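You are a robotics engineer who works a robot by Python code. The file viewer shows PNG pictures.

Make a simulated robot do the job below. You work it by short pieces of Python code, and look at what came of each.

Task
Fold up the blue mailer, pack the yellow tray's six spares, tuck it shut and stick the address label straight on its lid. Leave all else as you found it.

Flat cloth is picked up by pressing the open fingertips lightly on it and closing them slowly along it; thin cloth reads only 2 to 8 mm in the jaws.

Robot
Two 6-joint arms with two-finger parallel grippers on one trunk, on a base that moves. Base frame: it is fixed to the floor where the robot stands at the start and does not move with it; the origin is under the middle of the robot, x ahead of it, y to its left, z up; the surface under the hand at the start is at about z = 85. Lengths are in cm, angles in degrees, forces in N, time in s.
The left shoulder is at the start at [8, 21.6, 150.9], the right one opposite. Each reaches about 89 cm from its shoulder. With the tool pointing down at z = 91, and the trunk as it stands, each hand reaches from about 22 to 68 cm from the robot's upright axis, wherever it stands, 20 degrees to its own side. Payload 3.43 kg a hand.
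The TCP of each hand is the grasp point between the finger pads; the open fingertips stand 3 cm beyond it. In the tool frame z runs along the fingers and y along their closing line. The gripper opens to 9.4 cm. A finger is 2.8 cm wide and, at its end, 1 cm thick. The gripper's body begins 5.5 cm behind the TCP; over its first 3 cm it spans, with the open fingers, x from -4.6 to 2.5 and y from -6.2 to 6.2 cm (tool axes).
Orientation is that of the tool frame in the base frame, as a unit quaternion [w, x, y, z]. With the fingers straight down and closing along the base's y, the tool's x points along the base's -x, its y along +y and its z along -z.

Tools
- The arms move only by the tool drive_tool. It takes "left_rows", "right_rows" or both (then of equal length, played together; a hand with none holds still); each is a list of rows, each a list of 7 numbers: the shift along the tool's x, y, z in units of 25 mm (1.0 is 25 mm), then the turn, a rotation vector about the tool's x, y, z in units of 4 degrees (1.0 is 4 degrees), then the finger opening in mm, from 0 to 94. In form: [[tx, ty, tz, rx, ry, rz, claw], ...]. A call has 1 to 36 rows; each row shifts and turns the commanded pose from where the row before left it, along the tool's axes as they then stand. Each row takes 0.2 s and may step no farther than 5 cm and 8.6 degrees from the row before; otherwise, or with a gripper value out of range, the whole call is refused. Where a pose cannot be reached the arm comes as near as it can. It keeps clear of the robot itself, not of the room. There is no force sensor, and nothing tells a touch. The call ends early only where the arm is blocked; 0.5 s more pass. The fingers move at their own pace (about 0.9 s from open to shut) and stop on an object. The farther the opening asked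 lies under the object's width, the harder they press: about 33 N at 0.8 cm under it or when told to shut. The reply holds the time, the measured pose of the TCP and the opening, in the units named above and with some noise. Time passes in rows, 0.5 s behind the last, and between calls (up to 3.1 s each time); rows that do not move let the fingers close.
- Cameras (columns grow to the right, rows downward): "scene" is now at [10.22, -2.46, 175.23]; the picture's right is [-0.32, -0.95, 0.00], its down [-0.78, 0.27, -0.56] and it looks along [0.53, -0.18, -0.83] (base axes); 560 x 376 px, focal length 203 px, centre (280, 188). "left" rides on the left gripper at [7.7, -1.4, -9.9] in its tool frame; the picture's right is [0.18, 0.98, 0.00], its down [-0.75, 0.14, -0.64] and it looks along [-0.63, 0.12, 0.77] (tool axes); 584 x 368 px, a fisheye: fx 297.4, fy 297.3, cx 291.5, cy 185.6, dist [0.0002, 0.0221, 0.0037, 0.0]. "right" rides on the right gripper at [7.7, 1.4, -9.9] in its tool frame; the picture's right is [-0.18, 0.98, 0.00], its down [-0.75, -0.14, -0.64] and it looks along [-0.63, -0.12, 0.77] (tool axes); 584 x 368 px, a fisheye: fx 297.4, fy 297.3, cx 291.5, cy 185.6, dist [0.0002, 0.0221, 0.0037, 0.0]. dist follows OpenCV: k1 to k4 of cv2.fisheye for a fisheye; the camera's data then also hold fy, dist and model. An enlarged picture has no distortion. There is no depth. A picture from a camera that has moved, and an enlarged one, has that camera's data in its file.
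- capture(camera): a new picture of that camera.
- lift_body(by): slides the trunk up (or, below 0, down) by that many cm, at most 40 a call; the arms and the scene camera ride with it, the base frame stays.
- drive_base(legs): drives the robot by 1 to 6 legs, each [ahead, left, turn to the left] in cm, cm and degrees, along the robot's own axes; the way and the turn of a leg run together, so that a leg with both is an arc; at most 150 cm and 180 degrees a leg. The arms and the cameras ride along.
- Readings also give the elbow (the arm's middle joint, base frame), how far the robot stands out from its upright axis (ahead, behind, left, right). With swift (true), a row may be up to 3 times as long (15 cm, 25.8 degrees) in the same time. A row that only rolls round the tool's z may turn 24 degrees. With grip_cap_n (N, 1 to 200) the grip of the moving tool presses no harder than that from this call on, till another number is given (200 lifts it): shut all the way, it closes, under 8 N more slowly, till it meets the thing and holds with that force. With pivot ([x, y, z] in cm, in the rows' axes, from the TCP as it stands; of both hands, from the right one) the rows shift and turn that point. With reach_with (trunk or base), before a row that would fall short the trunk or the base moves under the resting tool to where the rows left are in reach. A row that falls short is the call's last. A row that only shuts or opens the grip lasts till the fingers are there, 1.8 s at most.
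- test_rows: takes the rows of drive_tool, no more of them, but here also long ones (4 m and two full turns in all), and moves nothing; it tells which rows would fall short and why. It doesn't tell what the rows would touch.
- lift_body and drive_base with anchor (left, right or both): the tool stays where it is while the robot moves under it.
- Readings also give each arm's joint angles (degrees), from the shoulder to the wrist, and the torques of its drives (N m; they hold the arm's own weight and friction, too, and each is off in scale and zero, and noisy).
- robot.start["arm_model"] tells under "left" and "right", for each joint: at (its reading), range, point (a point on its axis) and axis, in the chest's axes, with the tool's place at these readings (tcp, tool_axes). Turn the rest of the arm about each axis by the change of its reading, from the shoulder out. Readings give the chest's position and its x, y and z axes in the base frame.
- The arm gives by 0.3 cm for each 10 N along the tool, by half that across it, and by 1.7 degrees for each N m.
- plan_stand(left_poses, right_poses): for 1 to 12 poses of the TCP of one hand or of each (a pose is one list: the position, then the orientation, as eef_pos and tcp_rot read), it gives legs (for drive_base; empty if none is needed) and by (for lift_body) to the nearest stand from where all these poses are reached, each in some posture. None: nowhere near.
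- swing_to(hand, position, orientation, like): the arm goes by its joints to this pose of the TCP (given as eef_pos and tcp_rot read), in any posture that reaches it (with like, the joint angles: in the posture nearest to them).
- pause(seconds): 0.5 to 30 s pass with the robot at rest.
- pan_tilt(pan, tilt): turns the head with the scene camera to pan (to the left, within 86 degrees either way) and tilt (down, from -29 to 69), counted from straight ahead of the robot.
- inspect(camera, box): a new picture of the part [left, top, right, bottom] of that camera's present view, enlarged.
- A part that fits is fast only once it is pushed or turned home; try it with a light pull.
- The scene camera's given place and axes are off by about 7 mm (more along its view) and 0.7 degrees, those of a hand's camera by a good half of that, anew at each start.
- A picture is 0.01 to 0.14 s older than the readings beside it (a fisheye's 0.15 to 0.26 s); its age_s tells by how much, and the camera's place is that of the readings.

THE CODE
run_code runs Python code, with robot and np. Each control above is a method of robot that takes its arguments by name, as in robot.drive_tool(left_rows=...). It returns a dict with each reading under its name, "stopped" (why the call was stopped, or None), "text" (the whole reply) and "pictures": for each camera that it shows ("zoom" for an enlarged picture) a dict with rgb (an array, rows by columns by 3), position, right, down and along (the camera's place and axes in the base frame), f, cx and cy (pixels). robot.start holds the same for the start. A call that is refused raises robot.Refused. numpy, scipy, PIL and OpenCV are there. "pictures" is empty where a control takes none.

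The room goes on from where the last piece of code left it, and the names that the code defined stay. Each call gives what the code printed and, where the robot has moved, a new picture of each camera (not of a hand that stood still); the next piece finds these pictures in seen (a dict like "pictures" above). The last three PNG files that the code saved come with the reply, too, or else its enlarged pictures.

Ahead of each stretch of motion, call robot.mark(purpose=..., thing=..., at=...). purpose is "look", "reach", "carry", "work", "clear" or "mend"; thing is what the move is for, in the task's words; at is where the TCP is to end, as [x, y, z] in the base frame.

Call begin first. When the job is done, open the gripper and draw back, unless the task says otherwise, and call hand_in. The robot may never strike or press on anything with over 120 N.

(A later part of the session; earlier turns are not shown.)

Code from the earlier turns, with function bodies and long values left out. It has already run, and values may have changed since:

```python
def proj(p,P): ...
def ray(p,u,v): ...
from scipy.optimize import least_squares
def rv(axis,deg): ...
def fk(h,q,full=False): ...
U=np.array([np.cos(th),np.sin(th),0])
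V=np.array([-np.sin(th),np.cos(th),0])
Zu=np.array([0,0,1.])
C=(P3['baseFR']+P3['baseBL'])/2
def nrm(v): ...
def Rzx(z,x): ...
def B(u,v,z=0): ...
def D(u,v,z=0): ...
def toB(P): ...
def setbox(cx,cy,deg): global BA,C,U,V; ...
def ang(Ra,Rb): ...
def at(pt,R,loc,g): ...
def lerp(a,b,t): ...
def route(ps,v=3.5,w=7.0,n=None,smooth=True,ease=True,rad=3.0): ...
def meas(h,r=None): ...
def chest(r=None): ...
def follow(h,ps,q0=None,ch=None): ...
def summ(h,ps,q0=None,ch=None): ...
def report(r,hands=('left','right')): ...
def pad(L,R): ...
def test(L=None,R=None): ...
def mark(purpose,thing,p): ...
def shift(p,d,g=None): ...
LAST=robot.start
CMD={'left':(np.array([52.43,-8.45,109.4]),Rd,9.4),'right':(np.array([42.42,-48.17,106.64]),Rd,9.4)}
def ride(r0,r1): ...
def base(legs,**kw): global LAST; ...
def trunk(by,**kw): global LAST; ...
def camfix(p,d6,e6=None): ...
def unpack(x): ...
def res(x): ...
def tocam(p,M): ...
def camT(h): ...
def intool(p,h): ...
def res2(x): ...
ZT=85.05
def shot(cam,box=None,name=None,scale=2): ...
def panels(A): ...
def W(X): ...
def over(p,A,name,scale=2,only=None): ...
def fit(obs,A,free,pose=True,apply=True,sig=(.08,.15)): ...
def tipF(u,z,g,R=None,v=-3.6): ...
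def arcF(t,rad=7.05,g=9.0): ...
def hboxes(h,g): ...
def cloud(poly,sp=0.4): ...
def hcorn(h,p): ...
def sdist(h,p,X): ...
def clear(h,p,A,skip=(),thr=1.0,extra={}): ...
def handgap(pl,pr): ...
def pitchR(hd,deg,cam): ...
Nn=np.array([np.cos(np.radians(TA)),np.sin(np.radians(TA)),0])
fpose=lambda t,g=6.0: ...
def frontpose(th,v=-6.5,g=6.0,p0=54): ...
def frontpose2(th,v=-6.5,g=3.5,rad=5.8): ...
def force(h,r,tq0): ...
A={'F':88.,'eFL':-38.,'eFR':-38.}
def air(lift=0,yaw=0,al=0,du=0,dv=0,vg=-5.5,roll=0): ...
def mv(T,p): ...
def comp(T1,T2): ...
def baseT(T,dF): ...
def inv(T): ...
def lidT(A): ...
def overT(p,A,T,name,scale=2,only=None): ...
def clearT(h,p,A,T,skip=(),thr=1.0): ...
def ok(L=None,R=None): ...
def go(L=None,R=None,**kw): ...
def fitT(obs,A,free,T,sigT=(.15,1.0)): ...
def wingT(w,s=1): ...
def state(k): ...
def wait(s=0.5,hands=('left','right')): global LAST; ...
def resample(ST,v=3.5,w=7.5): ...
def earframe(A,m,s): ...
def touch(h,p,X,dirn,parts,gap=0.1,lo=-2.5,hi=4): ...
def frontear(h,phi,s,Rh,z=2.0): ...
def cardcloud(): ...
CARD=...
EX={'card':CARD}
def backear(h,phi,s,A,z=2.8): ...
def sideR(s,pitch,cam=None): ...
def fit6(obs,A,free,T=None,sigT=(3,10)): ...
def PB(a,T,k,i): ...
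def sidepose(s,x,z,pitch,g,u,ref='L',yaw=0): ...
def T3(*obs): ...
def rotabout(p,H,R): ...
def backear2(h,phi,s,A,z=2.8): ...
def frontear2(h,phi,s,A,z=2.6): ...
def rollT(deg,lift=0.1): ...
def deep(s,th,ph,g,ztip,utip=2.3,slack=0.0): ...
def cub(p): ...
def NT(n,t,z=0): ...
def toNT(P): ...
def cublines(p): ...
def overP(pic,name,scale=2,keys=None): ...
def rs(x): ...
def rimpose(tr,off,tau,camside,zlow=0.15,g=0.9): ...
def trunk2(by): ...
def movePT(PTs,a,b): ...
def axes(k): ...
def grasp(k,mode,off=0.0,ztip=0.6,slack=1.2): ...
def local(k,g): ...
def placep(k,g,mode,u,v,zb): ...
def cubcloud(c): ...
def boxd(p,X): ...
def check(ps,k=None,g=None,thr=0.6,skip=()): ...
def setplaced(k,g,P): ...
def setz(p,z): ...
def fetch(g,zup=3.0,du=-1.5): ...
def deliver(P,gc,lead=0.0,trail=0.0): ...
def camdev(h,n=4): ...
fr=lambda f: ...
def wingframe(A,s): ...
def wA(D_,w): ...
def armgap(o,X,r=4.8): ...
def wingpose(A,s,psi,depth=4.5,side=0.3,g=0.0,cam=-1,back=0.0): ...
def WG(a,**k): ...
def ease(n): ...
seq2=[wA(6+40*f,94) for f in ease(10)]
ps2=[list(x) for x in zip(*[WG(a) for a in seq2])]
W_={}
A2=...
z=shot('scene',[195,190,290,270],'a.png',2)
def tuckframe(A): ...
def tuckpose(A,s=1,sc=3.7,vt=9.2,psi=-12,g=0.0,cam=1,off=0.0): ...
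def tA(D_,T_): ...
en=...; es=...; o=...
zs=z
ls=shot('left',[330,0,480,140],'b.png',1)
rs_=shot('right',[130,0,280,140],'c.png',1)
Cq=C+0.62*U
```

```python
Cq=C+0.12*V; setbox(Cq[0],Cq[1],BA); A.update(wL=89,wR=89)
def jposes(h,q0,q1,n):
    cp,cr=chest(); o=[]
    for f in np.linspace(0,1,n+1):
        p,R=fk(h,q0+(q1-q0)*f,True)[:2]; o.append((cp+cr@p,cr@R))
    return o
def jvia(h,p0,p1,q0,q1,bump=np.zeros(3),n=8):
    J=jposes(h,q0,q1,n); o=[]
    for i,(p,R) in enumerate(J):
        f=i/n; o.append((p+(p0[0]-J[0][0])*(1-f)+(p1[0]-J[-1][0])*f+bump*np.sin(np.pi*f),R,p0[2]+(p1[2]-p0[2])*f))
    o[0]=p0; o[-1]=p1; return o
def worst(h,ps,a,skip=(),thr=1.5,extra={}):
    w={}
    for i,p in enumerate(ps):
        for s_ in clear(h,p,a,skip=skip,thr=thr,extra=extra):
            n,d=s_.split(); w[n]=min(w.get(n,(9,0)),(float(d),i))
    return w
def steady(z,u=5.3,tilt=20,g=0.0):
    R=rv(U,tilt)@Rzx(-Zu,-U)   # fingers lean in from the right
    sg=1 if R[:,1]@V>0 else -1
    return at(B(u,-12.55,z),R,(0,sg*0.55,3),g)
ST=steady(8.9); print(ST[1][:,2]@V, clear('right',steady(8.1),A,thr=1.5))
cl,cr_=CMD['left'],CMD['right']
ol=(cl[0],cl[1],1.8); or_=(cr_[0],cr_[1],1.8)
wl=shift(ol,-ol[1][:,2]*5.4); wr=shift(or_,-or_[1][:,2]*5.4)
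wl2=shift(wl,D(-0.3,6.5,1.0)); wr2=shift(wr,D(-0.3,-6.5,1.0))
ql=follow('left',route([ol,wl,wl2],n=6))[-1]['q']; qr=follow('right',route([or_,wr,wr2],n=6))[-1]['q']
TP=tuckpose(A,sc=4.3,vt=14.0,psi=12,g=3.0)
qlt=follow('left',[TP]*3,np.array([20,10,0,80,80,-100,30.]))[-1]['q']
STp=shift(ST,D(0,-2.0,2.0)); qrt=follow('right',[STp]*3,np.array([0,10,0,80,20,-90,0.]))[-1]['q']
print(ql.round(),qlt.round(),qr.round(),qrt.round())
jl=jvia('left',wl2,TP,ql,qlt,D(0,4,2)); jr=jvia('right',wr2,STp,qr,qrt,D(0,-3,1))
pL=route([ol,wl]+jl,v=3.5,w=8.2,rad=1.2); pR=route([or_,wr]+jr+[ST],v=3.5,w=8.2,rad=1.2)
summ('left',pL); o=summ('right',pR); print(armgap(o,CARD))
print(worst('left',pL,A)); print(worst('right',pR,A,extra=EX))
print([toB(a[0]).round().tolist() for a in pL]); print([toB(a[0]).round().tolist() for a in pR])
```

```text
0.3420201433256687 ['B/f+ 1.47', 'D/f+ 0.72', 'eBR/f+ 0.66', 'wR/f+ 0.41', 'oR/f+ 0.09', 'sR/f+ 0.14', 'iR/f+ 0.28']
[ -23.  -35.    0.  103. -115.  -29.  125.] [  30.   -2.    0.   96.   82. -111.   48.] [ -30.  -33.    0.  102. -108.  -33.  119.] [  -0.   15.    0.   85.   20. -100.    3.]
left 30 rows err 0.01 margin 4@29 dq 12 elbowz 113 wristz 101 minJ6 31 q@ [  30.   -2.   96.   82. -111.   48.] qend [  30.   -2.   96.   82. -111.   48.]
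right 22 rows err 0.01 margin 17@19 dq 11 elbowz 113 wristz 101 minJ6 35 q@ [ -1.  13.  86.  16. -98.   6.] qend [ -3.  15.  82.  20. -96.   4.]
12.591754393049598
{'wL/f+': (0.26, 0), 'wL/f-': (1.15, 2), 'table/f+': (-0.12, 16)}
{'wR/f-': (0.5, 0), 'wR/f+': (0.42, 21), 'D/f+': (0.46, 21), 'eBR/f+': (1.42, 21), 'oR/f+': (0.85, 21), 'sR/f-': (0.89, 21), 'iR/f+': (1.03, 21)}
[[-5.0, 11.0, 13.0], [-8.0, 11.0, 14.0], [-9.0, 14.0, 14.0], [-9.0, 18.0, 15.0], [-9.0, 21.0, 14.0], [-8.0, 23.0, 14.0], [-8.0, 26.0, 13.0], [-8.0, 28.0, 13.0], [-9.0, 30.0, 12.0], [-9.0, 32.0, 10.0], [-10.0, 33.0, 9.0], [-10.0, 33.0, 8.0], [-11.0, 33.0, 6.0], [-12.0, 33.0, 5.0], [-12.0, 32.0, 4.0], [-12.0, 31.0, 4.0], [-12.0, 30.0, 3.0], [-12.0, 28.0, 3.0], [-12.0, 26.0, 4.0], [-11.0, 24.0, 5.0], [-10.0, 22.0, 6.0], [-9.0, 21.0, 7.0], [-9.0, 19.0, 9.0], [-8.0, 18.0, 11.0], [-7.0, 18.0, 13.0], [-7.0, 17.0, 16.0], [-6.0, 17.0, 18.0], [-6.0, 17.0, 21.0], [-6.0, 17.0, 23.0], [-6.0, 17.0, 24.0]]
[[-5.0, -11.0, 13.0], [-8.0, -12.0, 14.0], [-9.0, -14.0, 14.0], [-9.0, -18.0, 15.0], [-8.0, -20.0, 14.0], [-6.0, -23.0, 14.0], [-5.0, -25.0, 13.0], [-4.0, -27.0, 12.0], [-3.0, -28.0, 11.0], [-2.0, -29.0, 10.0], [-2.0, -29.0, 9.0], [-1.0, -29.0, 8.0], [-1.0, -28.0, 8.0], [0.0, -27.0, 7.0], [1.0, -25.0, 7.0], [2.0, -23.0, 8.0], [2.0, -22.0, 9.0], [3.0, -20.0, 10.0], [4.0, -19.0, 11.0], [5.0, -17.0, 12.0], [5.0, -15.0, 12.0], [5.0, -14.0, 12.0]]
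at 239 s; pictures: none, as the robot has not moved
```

```python
print(ang(wl2[1],TP[1]),ang(wr2[1],STp[1]))
def via(p0,p1,pts,Rs=None):
    n=len(pts)+1; return [p0]+[(pts[i],Rs[i] if Rs else lerp(p0,p1,(i+1)/n)[1],lerp(p0,p1,(i+1)/n)[2]) for i in range(n-1)]+[p1]
ptsL=[B(-8.5,22,15.5),B(-8,23.5,18),B(-7,21.5,22)]
J=jposes('left',ql,qlt,4)
for mix in (0,0.3,0.5,0.7,1):
    Rs=[lerp(lerp(wl2,TP,(i+1)/4),(np.zeros(3),J[i+1][1],0),mix)[1] for i in range(3)]
    pL=route([ol,wl]+via(wl2,TP,ptsL,Rs),v=3.5,w=8.2,rad=1.5)
    print(mix,end=' '); o=summ('left',pL); print('   ',worst('left',pL,A),round(min(x['wrist']@Nn for x in o),1))
ptsR=[B(-5,-22,14.5),B(0,-22,14),B(3.5,-19,14)]
J=jposes('right',qr,qrt,4)
for mix in (0,0.5,1):
    Rs=[lerp(lerp(wr2,STp,(i+1)/4),(np.zeros(3),J[i+1][1],0),mix)[1] for i in range(3)]
    pR=route([or_,wr]+via(wr2,STp,ptsR,Rs)+[ST],v=3.5,w=8.2,rad=1.5)
    print(mix,end=' '); o=summ('right',pR); print('   ',worst('right',pR,A,extra=EX),round(min(x['wrist']@Nn for x in o),1))
```

```text
135.81542498992036 83.94690955121159
0 left 21 rows err 0.01 margin -56@20 dq 23 elbowz 113 wristz 101 minJ6 3 q@ [ 30.  -2.  96. -98. 111. 228.] qend [ 30.  -2.  96. -98. 111. 228.]
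    {'wL/f+': (0.26, 0), 'wL/f-': (1.3, 2)} 26.8
0.3 left 22 rows err 0.01 margin 4@21 dq 39 elbowz 113 wristz 101 minJ6 15 q@ [  30.   -2.   96.   82. -111.   48.] qend [  30.   -2.   96.   82. -111.   48.]
    {'wL/f+': (0.26, 0), 'wL/f-': (1.25, 2)} 26.8
0.5 left 23 rows err 0.01 margin 4@22 dq 18 elbowz 113 wristz 101 minJ6 29 q@ [  30.   -2.   96.   82. -111.   48.] qend [  30.   -2.   96.   82. -111.   48.]
    {'wL/f+': (0.26, 0), 'wL/f-': (1.33, 2)} 26.8
0.7 left 25 rows err 0.01 margin 4@24 dq 12 elbowz 113 wristz 101 minJ6 36 q@ [  30.   -2.   96.   82. -111.   48.] qend [  30.   -2.   96.   82. -111.   48.]
    {'wL/f+': (0.26, 0), 'wL/f-': (1.29, 2)} 26.8
1 left 28 rows err 0.01 margin 1@20 dq 10 elbowz 113 wristz 101 minJ6 41 q@ [  23.   -5.  120.   39. -114.   74.] qend [  30.   -2.   96.   82. -111.   48.]
    {'wL/f+': (0.26, 0), 'wL/f-': (1.34, 2), 'T/cam': (0.71, 14)} 26.8
0 right 15 rows err 0.01 margin 17@13 dq 57 elbowz 113 wristz 101 minJ6 10 q@ [ -2.  15.  83.  20. -98.   3.] qend [ -3.  15.  82.  20. -96.   4.]
    {'wR/f-': (0.5, 0), 'wR/f+': (0.42, 14), 'D/f+': (0.46, 14), 'eBR/f+': (1.42, 14), 'oR/f+': (0.85, 14), 'sR/f-': (0.89, 14), 'iR/f+': (1.03, 14)} 27.4
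0.5 right 17 rows err 0.01 margin 17@15 dq 23 elbowz 113 wristz 101 minJ6 29 q@ [ -2.  15.  83.  20. -98.   3.] qend [ -3.  15.  82.  20. -96.   4.]
    {'wR/f-': (0.5, 0), 'wR/f+': (0.42, 16), 'D/f+': (0.46, 16), 'eBR/f+': (1.42, 16), 'oR/f+': (0.85, 16), 'sR/f-': (0.89, 16), 'iR/f+': (1.03, 16)} 27.4
1 right 20 rows err 0.01 margin 17@17 dq 11 elbowz 113 wristz 101 minJ6 39 q@ [ -2.  13.  89.  15. -98.   8.] qend [ -3.  15.  82.  20. -96.   4.]
    {'wR/f-': (0.5, 0), 'wR/f+': (0.42, 19), 'T/wrist': (-1.87, 10), 'D/body': (0.24, 10), 'wR/rail': (0.68, 10), 'D/rail': (0.99, 11), 'D/cam': (0.64, 13), 'T/cam': (-0.54, 13), 'D/f+': (0.46, 19), 'eBR/f+': (1.42, 19), 'oR/f+': (0.85, 19), 'sR/f-': (0.89, 19), 'iR/f+': (1.03, 19)} 27.4
at 239 s; pictures: none, as the robot has not moved
```

```python
J=jposes('left',ql,qlt,4); Rs=[lerp(lerp(wl2,TP,(i+1)/4),(np.zeros(3),J[i+1][1],0),0.6)[1] for i in range(3)]
TPs=shift(TP,D(0,1.0,0))
pL=[ol]+route([ol,wl]+via(wl2,TPs,ptsL,Rs),v=3.5,w=8.2,rad=1.5)
J=jposes('right',qr,qrt,4); Rs=[lerp(lerp(wr2,STp,(i+1)/4),(np.zeros(3),J[i+1][1],0),0.55)[1] for i in range(3)]
ST=shift(steady(9.2),D(0,-0.5,0))
pR=[or_]+route([or_,wr]+via(wr2,STp,ptsR,Rs)+[ST],v=3.0,w=7,rad=1.5)
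summ('left',pL); summ('right',pR); wL_=worst('left',pL,A); wR_=worst('right',pR,A,extra=EX); print(wL_,wR_)
test(pL,pR)
```

```text
left 25 rows err 0.01 margin 3@24 dq 14 elbowz 113 wristz 101 minJ6 34 q@ [  31.   -2.   95.   82. -112.   48.] qend [  31.   -2.   95.   82. -112.   48.]
right 21 rows err 0.01 margin 17@19 dq 17 elbowz 113 wristz 101 minJ6 31 q@ [ -1.  15.  84.  20. -98.   3.] qend [ -2.  15.  82.  20. -96.   3.]
{'wL/f+u': (0.26, 0), 'wL/f+': (0.26, 1), 'wL/f-': (1.3, 3)} {'wR/f-u': (0.5, 0), 'wR/f-': (0.5, 1), 'wR/f+': (0.85, 3), 'D/f+': (0.88, 20), 'oR/f+': (1.3, 20), 'sR/f+': (1.35, 20), 'iR/f+': (1.48, 20)}
every row is in reach
at 239 s; pictures: scene
```

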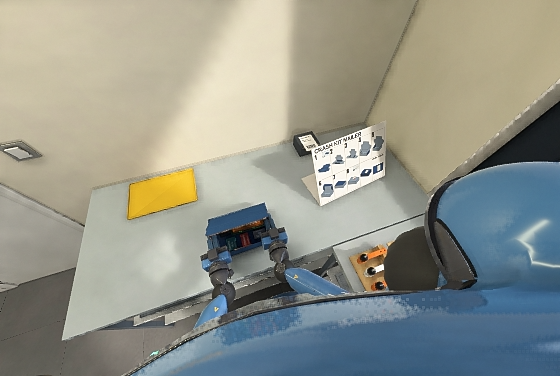

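```python
mark('clear','lid wings of the mailer',pL[5][0])
go(pL[:6],pR[:6],grip_cap_n=200)
z=shot('scene',[195,190,290,270],'a.png',1); over(z,A,'a2.png',2,only=['D','T','wL','wR','sL','sR','F'])
l=shot('left',None,'b.png',1); over(l,A,'b2.png',2,only=['D','T','wL','oL','F'])
```

```text
left B [-9.07 19.04 15.1 ] dev [-0.05  0.05  0.15] rot 0.3 open 1.94 tq [-2.14 -0.56  7.99 -0.51 -0.1   0.15]
right B [ -8.12 -18.77  14.41] dev [-0.03 -0.07 -0.18] rot 0.1 open 1.75 tq [-0.04 -0.48  8.07 -0.65 -0.23  0.04]
at 242 s; pictures: scene, right, left, a.png, a2.png, b2.png
```

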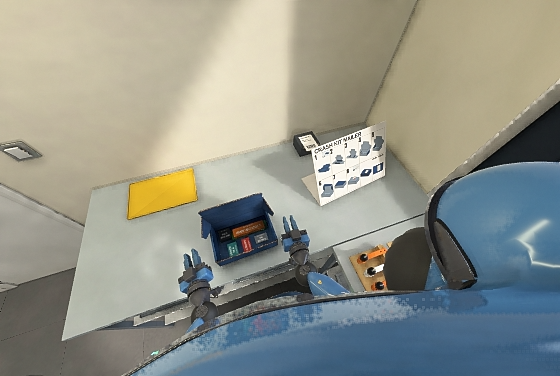

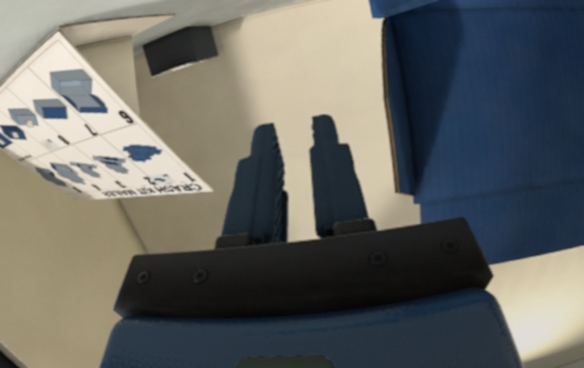

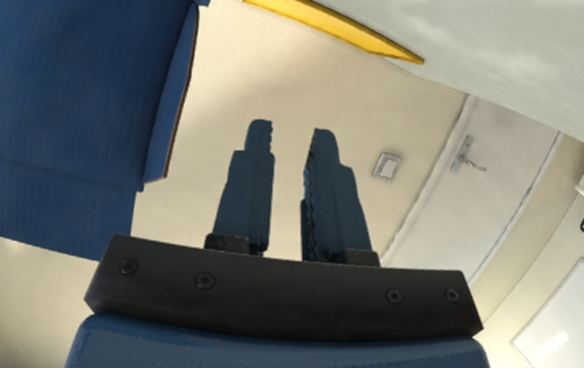

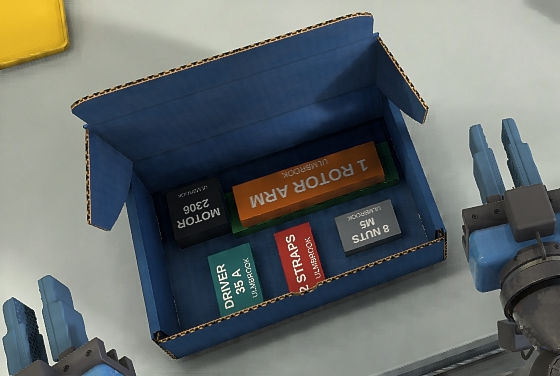

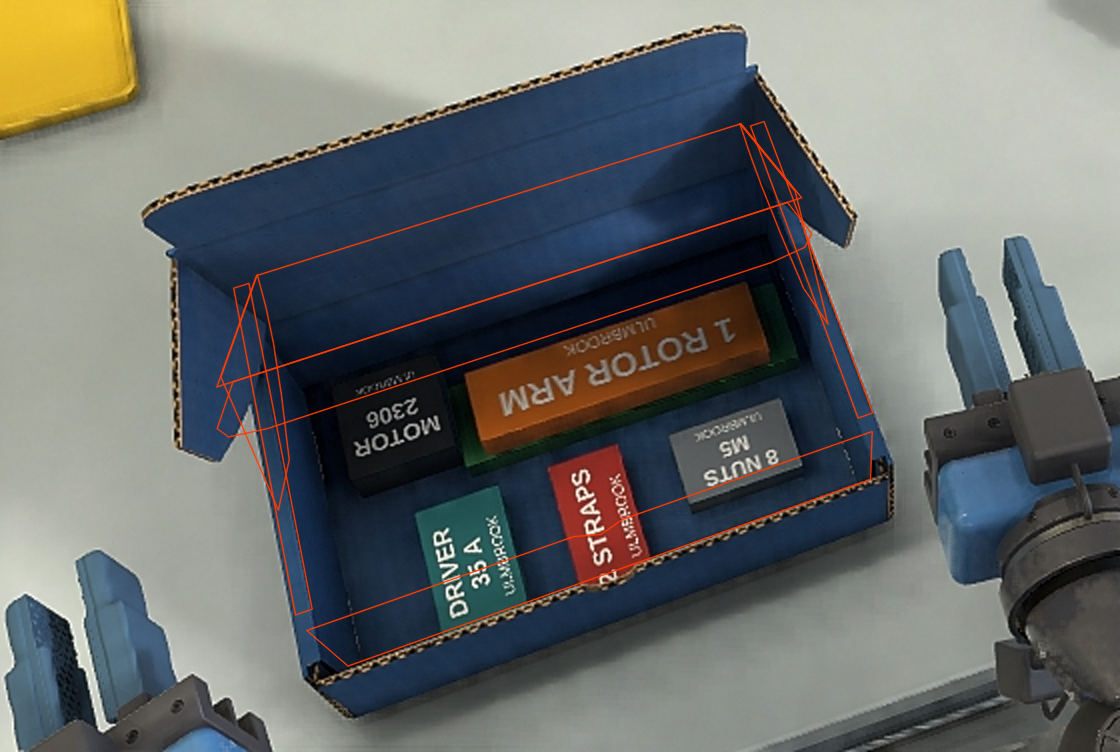

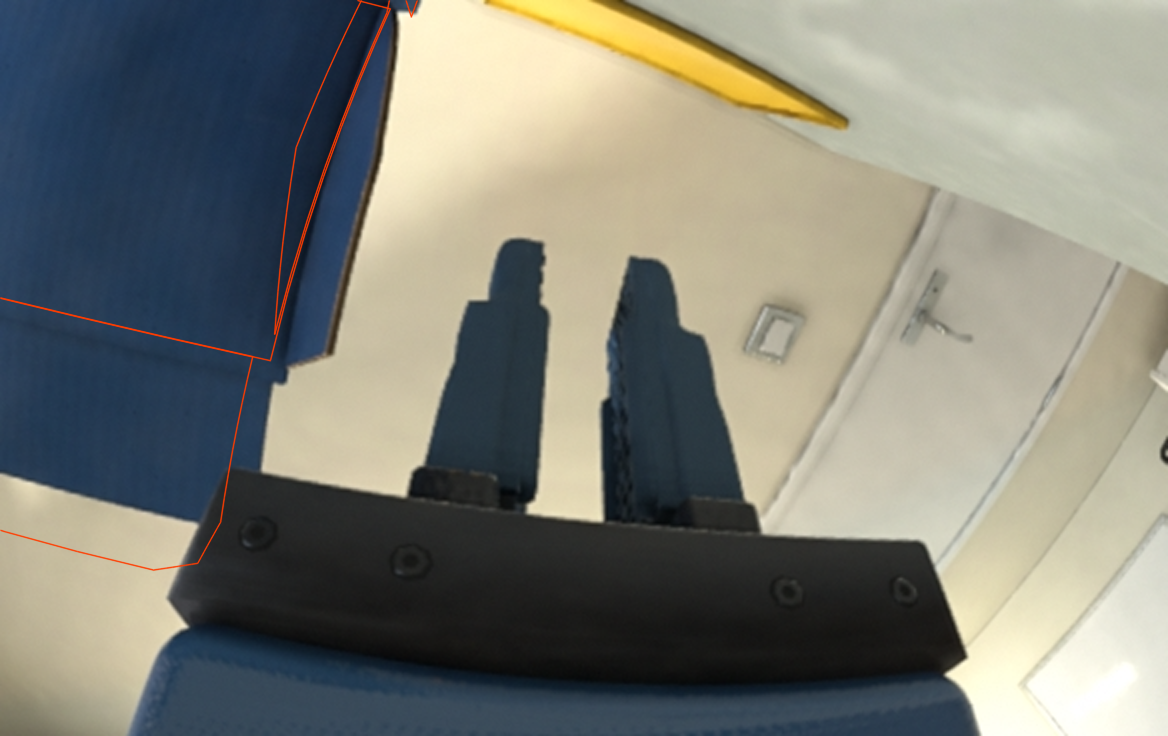

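```python
lw=shot('left',[60,0,260,260],'b.png',2); rw=shot('right',[330,0,530,260],'c.png',2)
zs=z
```

```text
at 242 s; pictures: b.png, c.png
```

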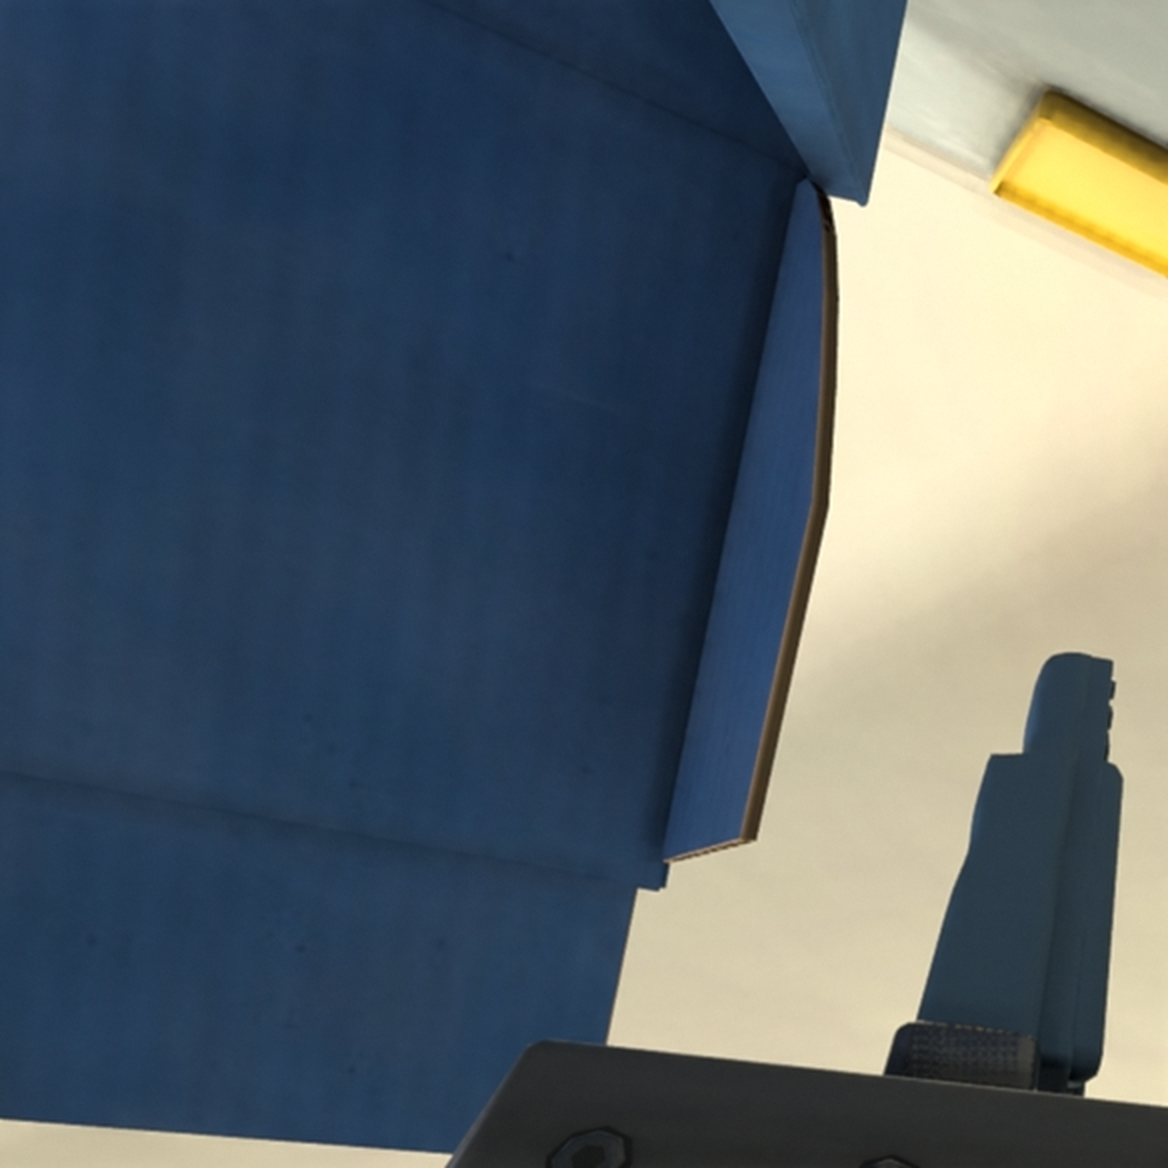

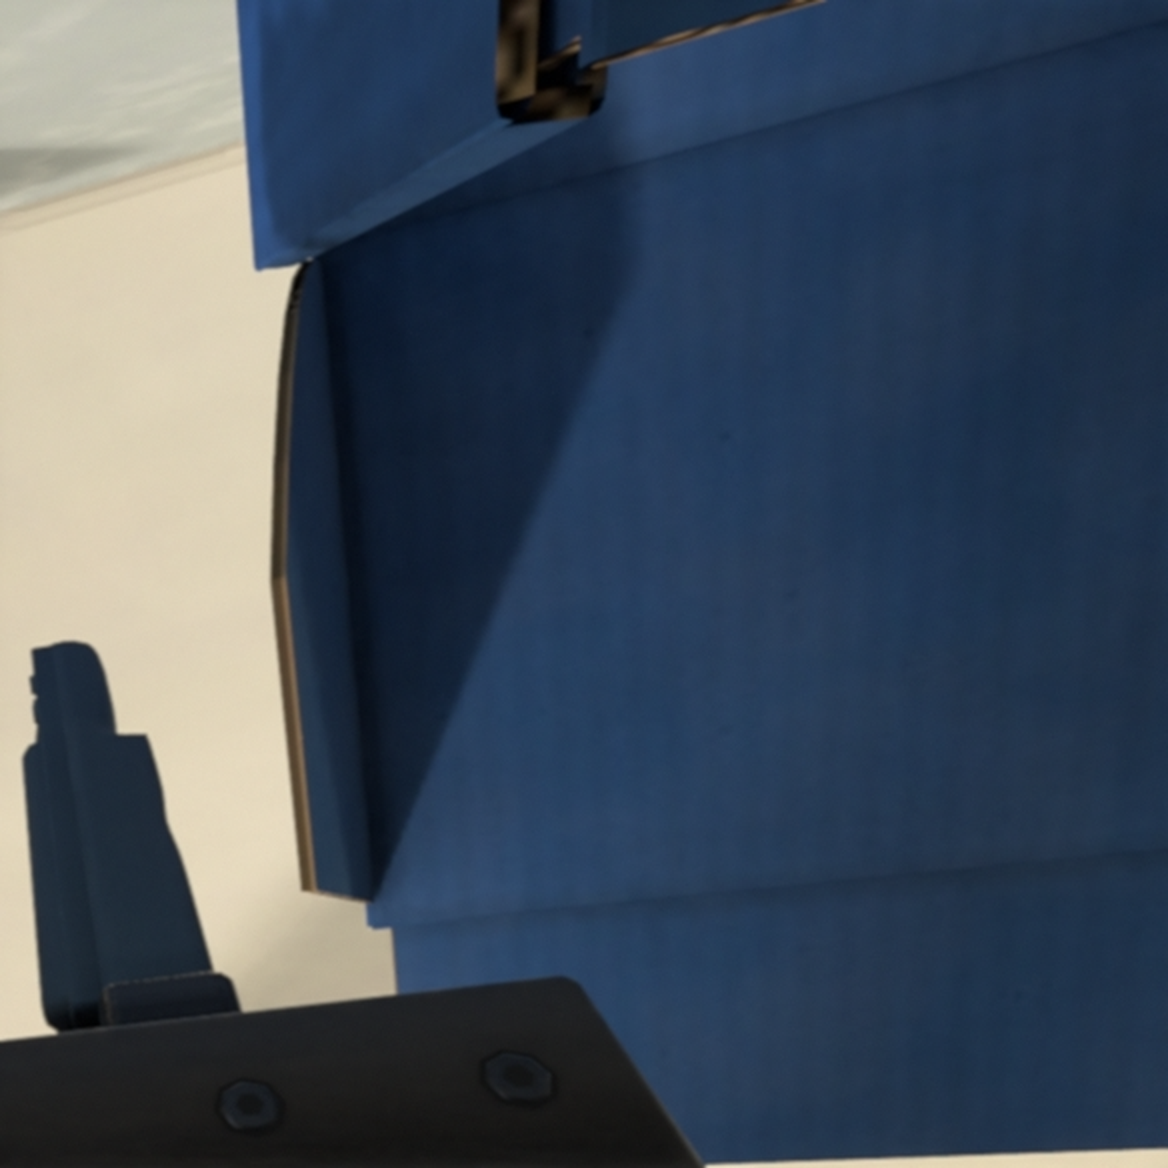

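```python
A.update(D=15,wL=62,wR=62,B=88)
obs=[(lw,2,[('wL',5,742,838),('wL',4,814,502),('wL',6,664,861),('D',2,662,889),('oL',2,864,203)]),
(rw,2,[('wR',5,316,891),('wR',4,287,577),('wR',6,370,901),('D',1,370,927),('oR',2,260,268),('F',1,585,68)]),
(zs,2,[('F',5,317,682),('F',1,886,481),('F',6,355,714),('F',0,888,519),('D',2,166,251),('D',1,757,66),('wL',5,180,447),('wL',4,220,460),('wR',5,853,215),('wR',4,846,246)])]
s=fit(obs,A,['D','wL','wR','B','F']); print(s.x[8:].round(2), toNT(C))
over(camfix(zs,s.x[20:26]),A,'a2.png',2,only=['D','T','wL','wR','sL','sR','F'])
```

```text
pose [54.01 -8.51 -9.34] moved [-1.83  0.48  0.21] +- [0.19 0.11 0.29] {'D': (7.9, 1.6), 'wL': (74.5, 0.5), 'wR': (72.2, 0.4), 'B': (95.1, 1.3), 'F': (86.3, 1.1)} maxres 3.9
[ 0.03 -0.01  0.06 -0.    0.06 -0.1  -0.12 -0.11 -0.31 -0.37  0.08  0.08  0.1  -0.24  0.12 -0.07 -0.1   0.2 ] [54.65  1.76  0.  ]
at 242 s; pictures: a2.png
```

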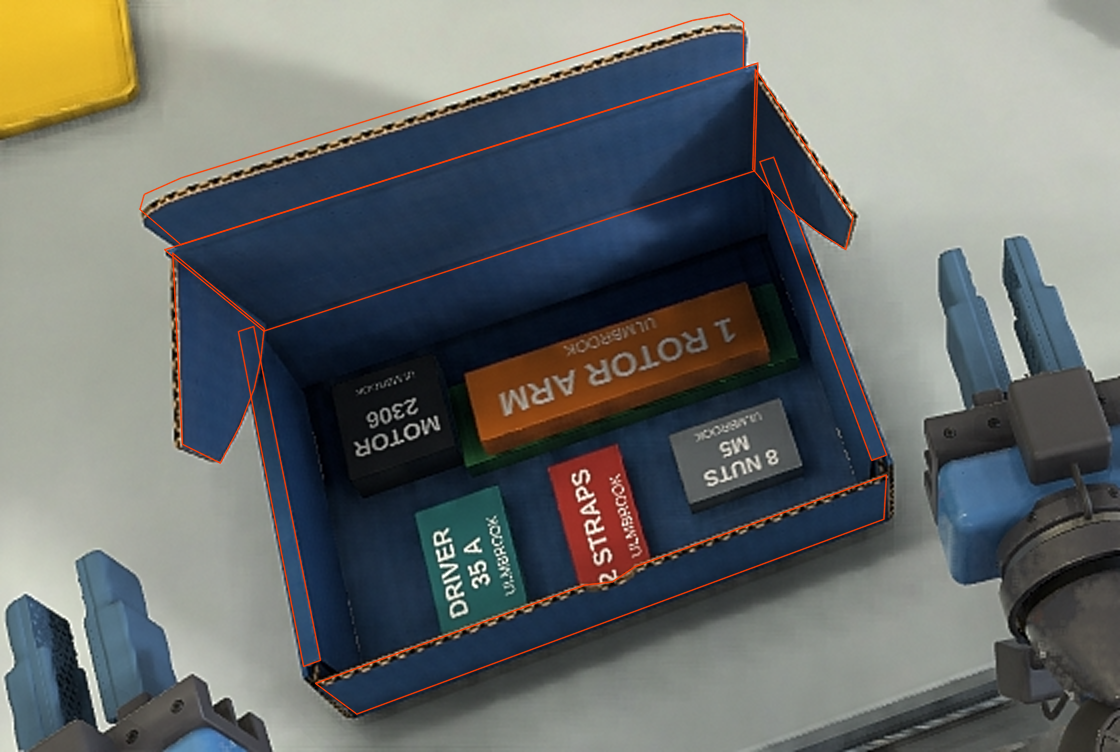

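```python
def fit2(obs,lines,A,free,prior={}):
    """like fit, plus points on panel edges (pic index,panel,i,j,u,v), a common height offset, priors"""
    n=len(free); c0=np.array([C[0],C[1],BA])
    def rs(x):
        a=dict(A); a.update(zip(free,x[4:4+n])); P=panels(a); c=c0+x[:3]; t=np.radians(c[2]); u=np.array([np.cos(t),np.sin(t),0]); v=np.array([-np.sin(t),np.cos(t),0]); o=[]
        Wd=lambda X:np.array([c[0],c[1],ZT])+X[:,:1]*u+X[:,1:2]*v+(X[:,2:]+x[3]*(X[:,2:]>3))*Zu
        for j,(p,sc,ob) in enumerate(obs):
            e=x[4+n+6*j:10+n+6*j]; q=camfix(p,e); sg=(0.5,0.5) if p['position'][2]>150 else (.12,.2)
            if ob: o+=list(((proj(q,Wd(np.array([P[k][i] for k,i,_,_ in ob])))*sc-np.array([b[2:] for b in ob]))/3).ravel())
            o+=list(e[:3]/sg[0])+list(e[3:]/sg[1])
            for jj,k,i1,i2,uu,vv in lines:
                if jj==j:
                    X=Wd(P[k][[i1,i2]]); nn=nrm(np.cross(X[0]-q['position'],X[1]-q['position'])); r=nrm(ray(q,uu/sc,vv/sc))
                    o.append(float(nn@r)*q['f']*sc/3)
        return np.array(o+list(x[:3]/10)+[(x[3]-.15)/.08]+[(a[k]-m)/s_ for k,(m,s_) in prior.items()])
    s=least_squares(rs,np.r_[0,0,0,.15,[A.get(k,0.) for k in free],np.zeros(6*len(obs))],loss='soft_l1')
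    sd=np.sqrt(np.diag(np.linalg.pinv(s.jac.T@s.jac))); c=c0+s.x[:3]
    print('pose',c,'moved',s.x[:4],'+-',sd[:3],{k:(round(float(v),1),round(float(e),1)) for k,v,e in zip(free,s.x[4:],sd[4:])},'maxres %.1f'%np.abs(s.fun).max())
    setbox(*c); A.update({k:float(v) for k,v in zip(free,s.x[4:])}); return s
print(ray(lw,100,100))
s=fit2(obs,[(0,'D',0,3,430,2),(0,'D',0,3,790,170),(1,'D',0,3,480,211),(1,'D',0,3,1160,26),(0,'T',3,4,5,1119),(1,'T',3,4,1160,1148)],A,['D','wL','wR','B','F','T'])
th=180-A['B']-A['D']; print(th)
for psi in (0,10,20,30):
    TP=tuckpose(A,sc=4.3,vt=13.5,psi=psi,g=3.0); x=follow('left',[TP]*3,np.array([20,10,0,80,80,-100,30.]))[-1]; print(psi,x['q'].round())
```

```text
[ 0.81 -0.58  0.08]
pose [54.12 -8.54 -9.33] moved [ 0.11 -0.03  0.01  0.15] +- [0.23 0.12 0.28] {'D': (8.4, 1.5), 'wL': (74.4, 0.5), 'wR': (72.3, 0.4), 'B': (94.8, 1.3), 'F': (86.0, 1.3), 'T': (1.1, 1.9)} maxres 2.7
76.72560565011929
0 [  24.   12.    0.   81.   91. -112.   79.]
10 [  24.   10.    0.   90.   84. -111.   83.]
20 [  23.    9.    0.   99.   75. -111.   87.]
30 [  21.    8.    0.  107.   67. -111.   91.]
at 242 s; pictures: none, as the robot has not moved
```

```python
def wcam(th):  # wing angle allowed by the wall's top edge
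    d=np.interp(th,[44,52,61,67,77],[6.8,4.8,2.9,1.9,1.0]); return np.degrees(np.arccos(0.28/d))
def cA(th,T_,B_):
    a=dict(A); w=wcam(th); a.update(B=B_,D=180-B_-th,T=T_,wL=w,wR=w); return a
def steady(z,u=5.0,tilt=30,g=2.5,vin=-12.3):
    R=rv(U,tilt)@Rzx(-Zu,-V)
    return at(B(u,vin,z),R,(-1.4,0,3),g)
ST=steady(8.55)
KEY=[(76.7,1,94.8),(66,22,94.8),(54,50,94),(42,80,92),(34,99,89.5),(29,100,89)]
def states(KEY,m=4):
    K=np.array(KEY,float); f=np.linspace(0,len(K)-1,(len(K)-1)*m+1); return [cA(*[np.interp(x,range(len(K)),K[:,j]) for j in range(3)]) for x in f]
def cage(a,sc=4.3,vt=9.65,psi=0,g=0.0):
    p=tuckpose(a,sc=sc,vt=vt,psi=psi,g=g,cam=-1); o,es,en=tuckframe(a)
    return rotabout(p,o+sc*es,rv(V,-4.5*min(1,a['T']/25)))
seq=states(KEY); pc=[cage(a) for a in seq]
TP=tuckpose(seq[0],sc=4.3,vt=13.6,psi=0,g=2.6,cam=-1)
qlt=follow('left',[TP]*3,np.array([24,12,0,81,-89,112,79.]))[-1]['q']; print(qlt.round())
summ('left',[TP]+pc,qlt)
w={}
for a,p in zip(seq,pc):
    for h,pp in (('left',(p[0],p[1],0.39)),('right',ST)):
        for k,v in worst(h,[pp],a,skip=('T',) if h=='left' else (),thr=1.2,extra=EX).items(): w[h[0]+k]=min(w.get(h[0]+k,9),v[0])
print(w)
ql=np.array(LAST['left_joint angles']); qr=np.array(LAST['right_joint angles']); print(ql,qr)
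jl=jvia('left',CMD['left'],TP,ql,qlt,D(-2,13,0),n=12)
pL=route(jl,v=4,w=8,smooth=False); o=summ('left',pL); print([np.round(x['q'][4:]).tolist() for x in o]); print(worst('left',pL,A,thr=2.5))
STp=shift(ST,D(0,-1.5,1.6)); qrt=follow('right',[STp]*3,np.array([0,10,0,80,30,-90,-80.]))[-1]['q']; print(qrt.round())
```

```text
[ 24.  12.   0.  81. -89. 112.  79.]
left 22 rows err 0.00 margin 3@0 dq 13 elbowz 113 wristz 97 minJ6 107 q@ [ 24.  12.  81. -89. 112.  79.] qend [  24.    2.   62. -100.  110. -103.]
{'rB/f-': 0.57, 'rD/f-': 0.54, 'reBR/f-': 0.84, 'rwR/f+': 0.1, 'roR/f+': 0.31, 'rsR/f-': 0.34, 'riR/f-': 0.58, 'lwL/f-u': 0.61, 'lwL/f-': 0.4}
[-24.3 -35.6   0.  109.  -87.4 -33.3 108. ] [-27.8 -32.2   0.  104.5 -94.9 -32.  106.3]
left 15 rows err 0.01 margin 3@14 dq 25 elbowz 113 wristz 105 minJ6 5 q@ [ 24.  12.  81. -89. 112.  79.] qend [ 24.  12.  81. -89. 112.  79.]
[[-91.0, -24.0, 109.0], [-108.0, -5.0, 122.0], [-87.0, 15.0, 96.0], [-91.0, 31.0, 98.0], [-92.0, 44.0, 97.0], [-92.0, 55.0, 96.0], [-92.0, 64.0, 94.0], [-91.0, 72.0, 92.0], [-90.0, 79.0, 90.0], [-89.0, 86.0, 88.0], [-89.0, 92.0, 85.0], [-89.0, 98.0, 83.0], [-89.0, 104.0, 81.0], [-89.0, 110.0, 79.0], [-89.0, 112.0, 79.0]]
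{'D/f-': (1.77, 11), 'wL/f-': (2.12, 10), 'T/f-': (2.22, 12)}
[  4.  12.   0.  84.  30. -98. -92.]
at 242 s; pictures: none, as the robot has not moved
```

```python
ST=steady(8.55,u=5.9,g=1.2,vin=-12.4)
print(min(worst('right',[ST],a,thr=2).get('wR/f+',(9,))[0] for a in seq),worst('right',[ST],A,thr=1.2))
STh=shift(ST,D(0,-0.4,0.9)); STp=shift(ST,D(0,-2.0,2.0))
J=jposes('right',qr,qrt,4); cr_=CMD['right']
for mix in (0.3,0.55,0.8):
    Rs=[lerp(lerp(cr_,STp,(i+1)/4),(np.zeros(3),J[i+1][1],0),mix)[1] for i in range(3)]
    pR=route(via(cr_,STp,[B(-3.5,-23,14.5),B(1,-23,14.3),B(4.5,-20,14)],Rs)+[STh],v=3.2,w=8.2,rad=1.5)
    o=summ('right',pR); print(mix,worst('right',pR,A,extra=EX,thr=2),round(armgap(o,CARD),1))
TPs=shift(TP,D(0,0.8,0))
jl=jvia('left',CMD['left'],TPs,ql,qlt,D(-2,13,0),n=12)
pL=route(jl,v=3.6,w=7,smooth=False); o=summ('left',pL); print([np.round(x['q'][4:]).tolist() for x in o[:6]])
test(pL+pc[::2],None)
```

```text
0.03 {'B/f-': (0.53, 0), 'D/f-': (0.64, 0), 'eBR/f-': (0.88, 0), 'wR/f+': (-0.05, 0), 'oR/f-': (0.36, 0), 'sR/f-': (0.39, 0), 'iR/f-': (0.63, 0)}
right 16 rows err 0.01 margin 18@14 dq 73 elbowz 113 wristz 105 minJ6 13 q@ [  4.  13.  82.  30. -97. -92.] qend [  3.  13.  81.  30. -96. -92.]
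0.3 {'wR/f+': (0.23, 15), 'B/f-': (1.51, 15), 'D/f-': (1.04, 15), 'eBR/f-': (1.85, 15), 'oR/f-': (1.34, 15), 'sR/f-': (1.37, 15), 'iR/f-': (1.61, 15)} 9.4
right 17 rows err 0.01 margin 18@15 dq 33 elbowz 113 wristz 105 minJ6 24 q@ [  4.  13.  82.  30. -97. -91.] qend [  3.  13.  81.  30. -96. -92.]
0.55 {'wR/f+': (0.23, 16), 'B/f-': (1.51, 16), 'D/f-': (1.04, 16), 'eBR/f-': (1.85, 16), 'oR/f-': (1.34, 16), 'sR/f-': (1.37, 16), 'iR/f-': (1.61, 16)} 9.5
right 20 rows err 0.01 margin 18@18 dq 19 elbowz 113 wristz 105 minJ6 32 q@ [  4.  13.  82.  30. -97. -91.] qend [  3.  13.  81.  30. -96. -92.]
0.8 {'wR/rail': (1.84, 8), 'wR/f+': (0.23, 19), 'D/f-': (1.04, 19), 'B/f-': (1.51, 19), 'eBR/f-': (1.85, 19), 'oR/f-': (1.34, 19), 'sR/f-': (1.37, 19), 'iR/f-': (1.61, 19)} 9.5
left 17 rows err 0.01 margin 2@16 dq 21 elbowz 113 wristz 105 minJ6 8 q@ [ 25.  12.  80. -89. 113.  78.] qend [ 25.  12.  80. -89. 113.  78.]
[[-91.0, -26.0, 109.0], [-100.0, -8.0, 115.0], [-83.0, 10.0, 94.0], [-90.0, 25.0, 98.0], [-92.0, 38.0, 98.0], [-93.0, 48.0, 97.0]]
left hand would fall short: row 3 (row 3: the arm can't take that pose from this posture; short by 1.4 cm and 5.0 degrees; another posture of the arm reaches the last pose; with reach_with the robot looks for a place from which the rows are in reach)
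at 242 s; pictures: scene
```

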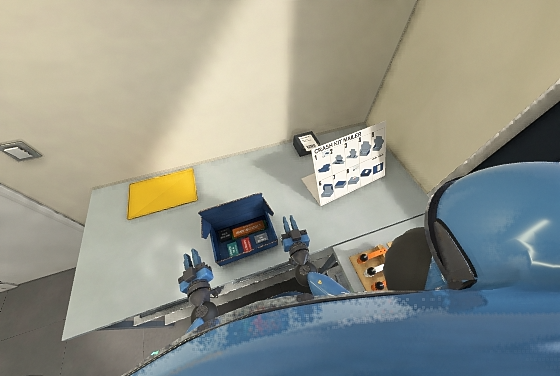

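```python
ST=steady(8.55,u=6.75,g=0.0,vin=-12.4)
print(worst('right',[(ST[0],ST[1],0.39)],A,thr=1.2))
STh=shift(ST,D(0,-0.4,0.9)); STp=shift(ST,D(0,-2.2,2.0))
Rs=[lerp(lerp(cr_,STp,(i+1)/4),(np.zeros(3),J[i+1][1],0),0.7)[1] for i in range(3)]
pR=route(via(cr_,STp,[B(-3.5,-23.5,14.5),B(1,-23.5,14.3),B(5,-20.5,14)],Rs)+[STh],v=3.2,w=8.2,rad=1.5)
o=summ('right',pR); print(worst('right',pR,A,extra=EX,thr=2))
oL=follow('left',pL); k=8; MID=pL[k]; qm=oL[k]['q']; print(qm.round(),toB(MID[0]))
sw=[(p,R,2.0) for p,R in jposes('left',ql,qm,10)]; print(worst('left',sw,A,thr=4)); print([toB(a[0]).round().tolist() for a in sw])
for k2 in (11,13,16):
    sw=[(p,R,2.0) for p,R in jposes('left',ql,oL[k2]['q'],14)]; print(k2,worst('left',sw,A,thr=4))
print(robot.swing_to.__doc__)
```

```text
{'B/f-': (0.53, 0), 'D/f-': (0.64, 0), 'eBR/f-': (0.86, 0), 'wR/f+': (0.2, 0), 'oR/f-': (0.36, 0), 'sR/f+': (0.39, 0), 'iR/f+': (0.63, 0)}
right 19 rows err 0.01 margin 18@17 dq 23 elbowz 113 wristz 105 minJ6 30 q@ [  4.  15.  80.  30. -97. -92.] qend [  3.  15.  79.  30. -95. -92.]
{'wR/f+': (0.67, 18), 'B/f-': (1.51, 18), 'D/f-': (1.04, 18), 'eBR/f-': (1.84, 18), 'oR/f+': (1.34, 18), 'sR/f+': (1.37, 18), 'iR/f+': (1.61, 18)}
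[ 28.  -8.   0.  92. -91.  72.  92.] [ 4.11 19.61 20.26]
{'wL/f-': (0.03, 2), 'F/cam': (0.58, 5), 'D/f-': (-0.16, 6), 'eFL/cam': (0.74, 5), 'wL/f-u': (-0.75, 5), 'oL/cam': (0.62, 5), 'sL/cam': (0.95, 5), 'iL/cam': (1.14, 5)}
[[-7.0, 19.0, 15.0], [-5.0, 17.0, 15.0], [-3.0, 16.0, 15.0], [-1.0, 15.0, 15.0], [1.0, 14.0, 16.0], [3.0, 14.0, 16.0], [4.0, 15.0, 17.0], [5.0, 15.0, 18.0], [5.0, 16.0, 19.0], [5.0, 18.0, 19.0], [4.0, 20.0, 20.0]]
11 {'wL/f-': (-0.34, 2), 'F/cam': (-0.11, 5), 'D/f-': (-0.47, 7), 'eFL/cam': (-0.09, 5), 'oL/cam': (-0.1, 6), 'wL/f+u': (0.18, 4), 'sL/cam': (-0.07, 6), 'iL/cam': (0.06, 6), 'D/f+': (-0.49, 6), 'wL/f+': (-0.48, 6), 'wL/rail': (-1.4, 8), 'T/f-u': (1.57, 11), 'D/f-u': (-0.75, 9), 'wL/f-u': (-0.74, 10), 'T/f-': (2.49, 13)}
13 {'wL/f-': (-0.33, 2), 'F/cam': (0.11, 5), 'D/f-': (-0.43, 6), 'eFL/cam': (0.12, 5), 'wL/f+': (-0.11, 3), 'oL/cam': (0.11, 5), 'sL/cam': (-0.18, 5), 'iL/cam': (-0.26, 5), 'D/f+': (-0.4, 5), 'wL/f+u': (-0.74, 4), 'T/dark': (1.8, 8), 'wL/rail': (-1.48, 7), 'D/f+u': (-0.54, 7), 'D/f-u': (-0.72, 8), 'T/f-u': (0.3, 11), 'wL/f-u': (-0.69, 10), 'T/f-': (1.07, 13)}
16 {'wL/f-': (0.42, 2), 'F/cam': (-0.09, 4), 'D/f+': (-0.39, 5), 'eFL/cam': (0.9, 5), 'wL/f+u': (-0.74, 3), 'oL/cam': (0.69, 5), 'sL/cam': (0.5, 5), 'iL/cam': (0.45, 5), 'wL/rail': (-1.48, 5), 'D/f+u': (-0.66, 6), 'T/dark': (0.06, 8), 'D/f-u': (-0.75, 10), 'T/f-u': (-0.71, 10), 'wL/f-u': (0.24, 11), 'D/f-': (1.72, 13), 'T/f-': (0.01, 13)}
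None
at 242 s; pictures: none, as the robot has not moved
```

```python
qT=oL[-1]['q']
cp,cr=chest()
for J1,J2,J4 in ((0,-30,108),(10,-25,104),(20,-20,100),(25,-15,98)):
    q1=np.array([J1,J2,0,J4,-88,-20,102.])
    a=[(p,R,2.0) for p,R in jposes('left',ql,q1,6)]; sw=[(p,R,2.6) for p,R in jposes('left',q1,qT,16)]
    print(J1,toB(a[-1][0]).round(),worst('left',a,A,thr=4),worst('left',sw,A,thr=3.2)); print('   ',[toB(x[0]).round().tolist() for x in sw[::2]])
```

```text
0 [-3. 27. 17.] {} {'wL/rail': (0.49, 7), 'D/f-u': (0.89, 13), 'T/f-u': (1.4, 12), 'wL/f-u': (1.03, 12), 'T/f-': (0.58, 14), 'D/f-': (1.12, 14), 'wL/f-': (1.98, 14)}
    [[-3.0, 27.0, 17.0], [2.0, 23.0, 17.0], [5.0, 19.0, 18.0], [8.0, 17.0, 20.0], [9.0, 14.0, 21.0], [9.0, 13.0, 23.0], [7.0, 13.0, 25.0], [5.0, 15.0, 26.0], [3.0, 17.0, 28.0]]
10 [-1. 33. 17.] {} {'D/f-u': (3.12, 12), 'wL/f-u': (3.13, 12), 'D/f-': (1.62, 14), 'T/f-': (1.61, 14), 'wL/f-': (2.29, 14)}
    [[-1.0, 33.0, 17.0], [4.0, 29.0, 17.0], [8.0, 26.0, 19.0], [10.0, 22.0, 20.0], [11.0, 19.0, 22.0], [10.0, 17.0, 23.0], [8.0, 15.0, 25.0], [6.0, 16.0, 27.0], [3.0, 17.0, 28.0]]
20 [-1. 40. 17.] {} {'D/f-': (2.54, 14), 'T/f-': (2.43, 15), 'wL/f-': (3.04, 14)}
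    [[-1.0, 40.0, 17.0], [5.0, 37.0, 18.0], [9.0, 32.0, 19.0], [11.0, 28.0, 20.0], [12.0, 24.0, 22.0], [11.0, 20.0, 24.0], [9.0, 18.0, 25.0], [6.0, 17.0, 27.0], [3.0, 17.0, 28.0]]
25 [ 1. 45. 19.] {'F/cam': (3.9, 2), 'eFL/cam': (3.97, 2), 'oL/cam': (3.92, 2)} {'D/f-': (3.04, 15), 'T/f-': (2.73, 15)}
    [[1.0, 45.0, 19.0], [7.0, 41.0, 20.0], [11.0, 36.0, 21.0], [13.0, 31.0, 22.0], [14.0, 26.0, 23.0], [13.0, 22.0, 25.0], [10.0, 19.0, 26.0], [7.0, 17.0, 27.0], [3.0, 17.0, 28.0]]
at 242 s; pictures: none, as the robot has not moved
```

```python
q1=np.array([15,-22,0,102,-88,-20,102.])
a=[(p,R,2.6) for p,R in jposes('left',ql,q1,6)]; a[0]=CMD['left']
pL1=route(a,v=3.5,w=7,smooth=False); summ('left',pL1)
mark('reach','tuck flap of the mailer',TPs[0])
go(pL1,pR)
q1m=np.array(LAST['left_joint angles']); print(q1m)
sw=[(p,R,2.6) for p,R in jposes('left',q1m,qT,16)]; print(worst('left',sw,A,thr=3.2))
r_=shot('right',None,'a.png',1); over(r_,A,'a2.png',2,only=['wR','D','oR','sR','B'])
```

```text
left 8 rows err 0.00 margin 31@0 dq 7 elbowz 115 wristz 105 minJ6 20 q@ [-21. -35. 108. -88. -33. 108.] qend [ 15. -22. 102. -88. -20. 102.]
left B [-0.33 36.84 17.21] dev [-0.12  0.09  0.11] rot 0.2 open 2.56 tq [-2.19  2.76  8.81 -0.31  0.08  0.23]
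right B [  6.56 -15.47  11.22] dev [-0.19  0.04 -0.13] rot 0.2 open 0.0 tq [-0.05 12.65  8.19  0.6   0.01  0.06]
[ 15.1 -22.2   0.  102.7 -86.5 -19.9 100.2]
{'D/f-': (2.16, 14), 'T/f-': (2.21, 15), 'wL/f-': (2.76, 14)}
at 247 s; pictures: scene, right, left, a2.png
```

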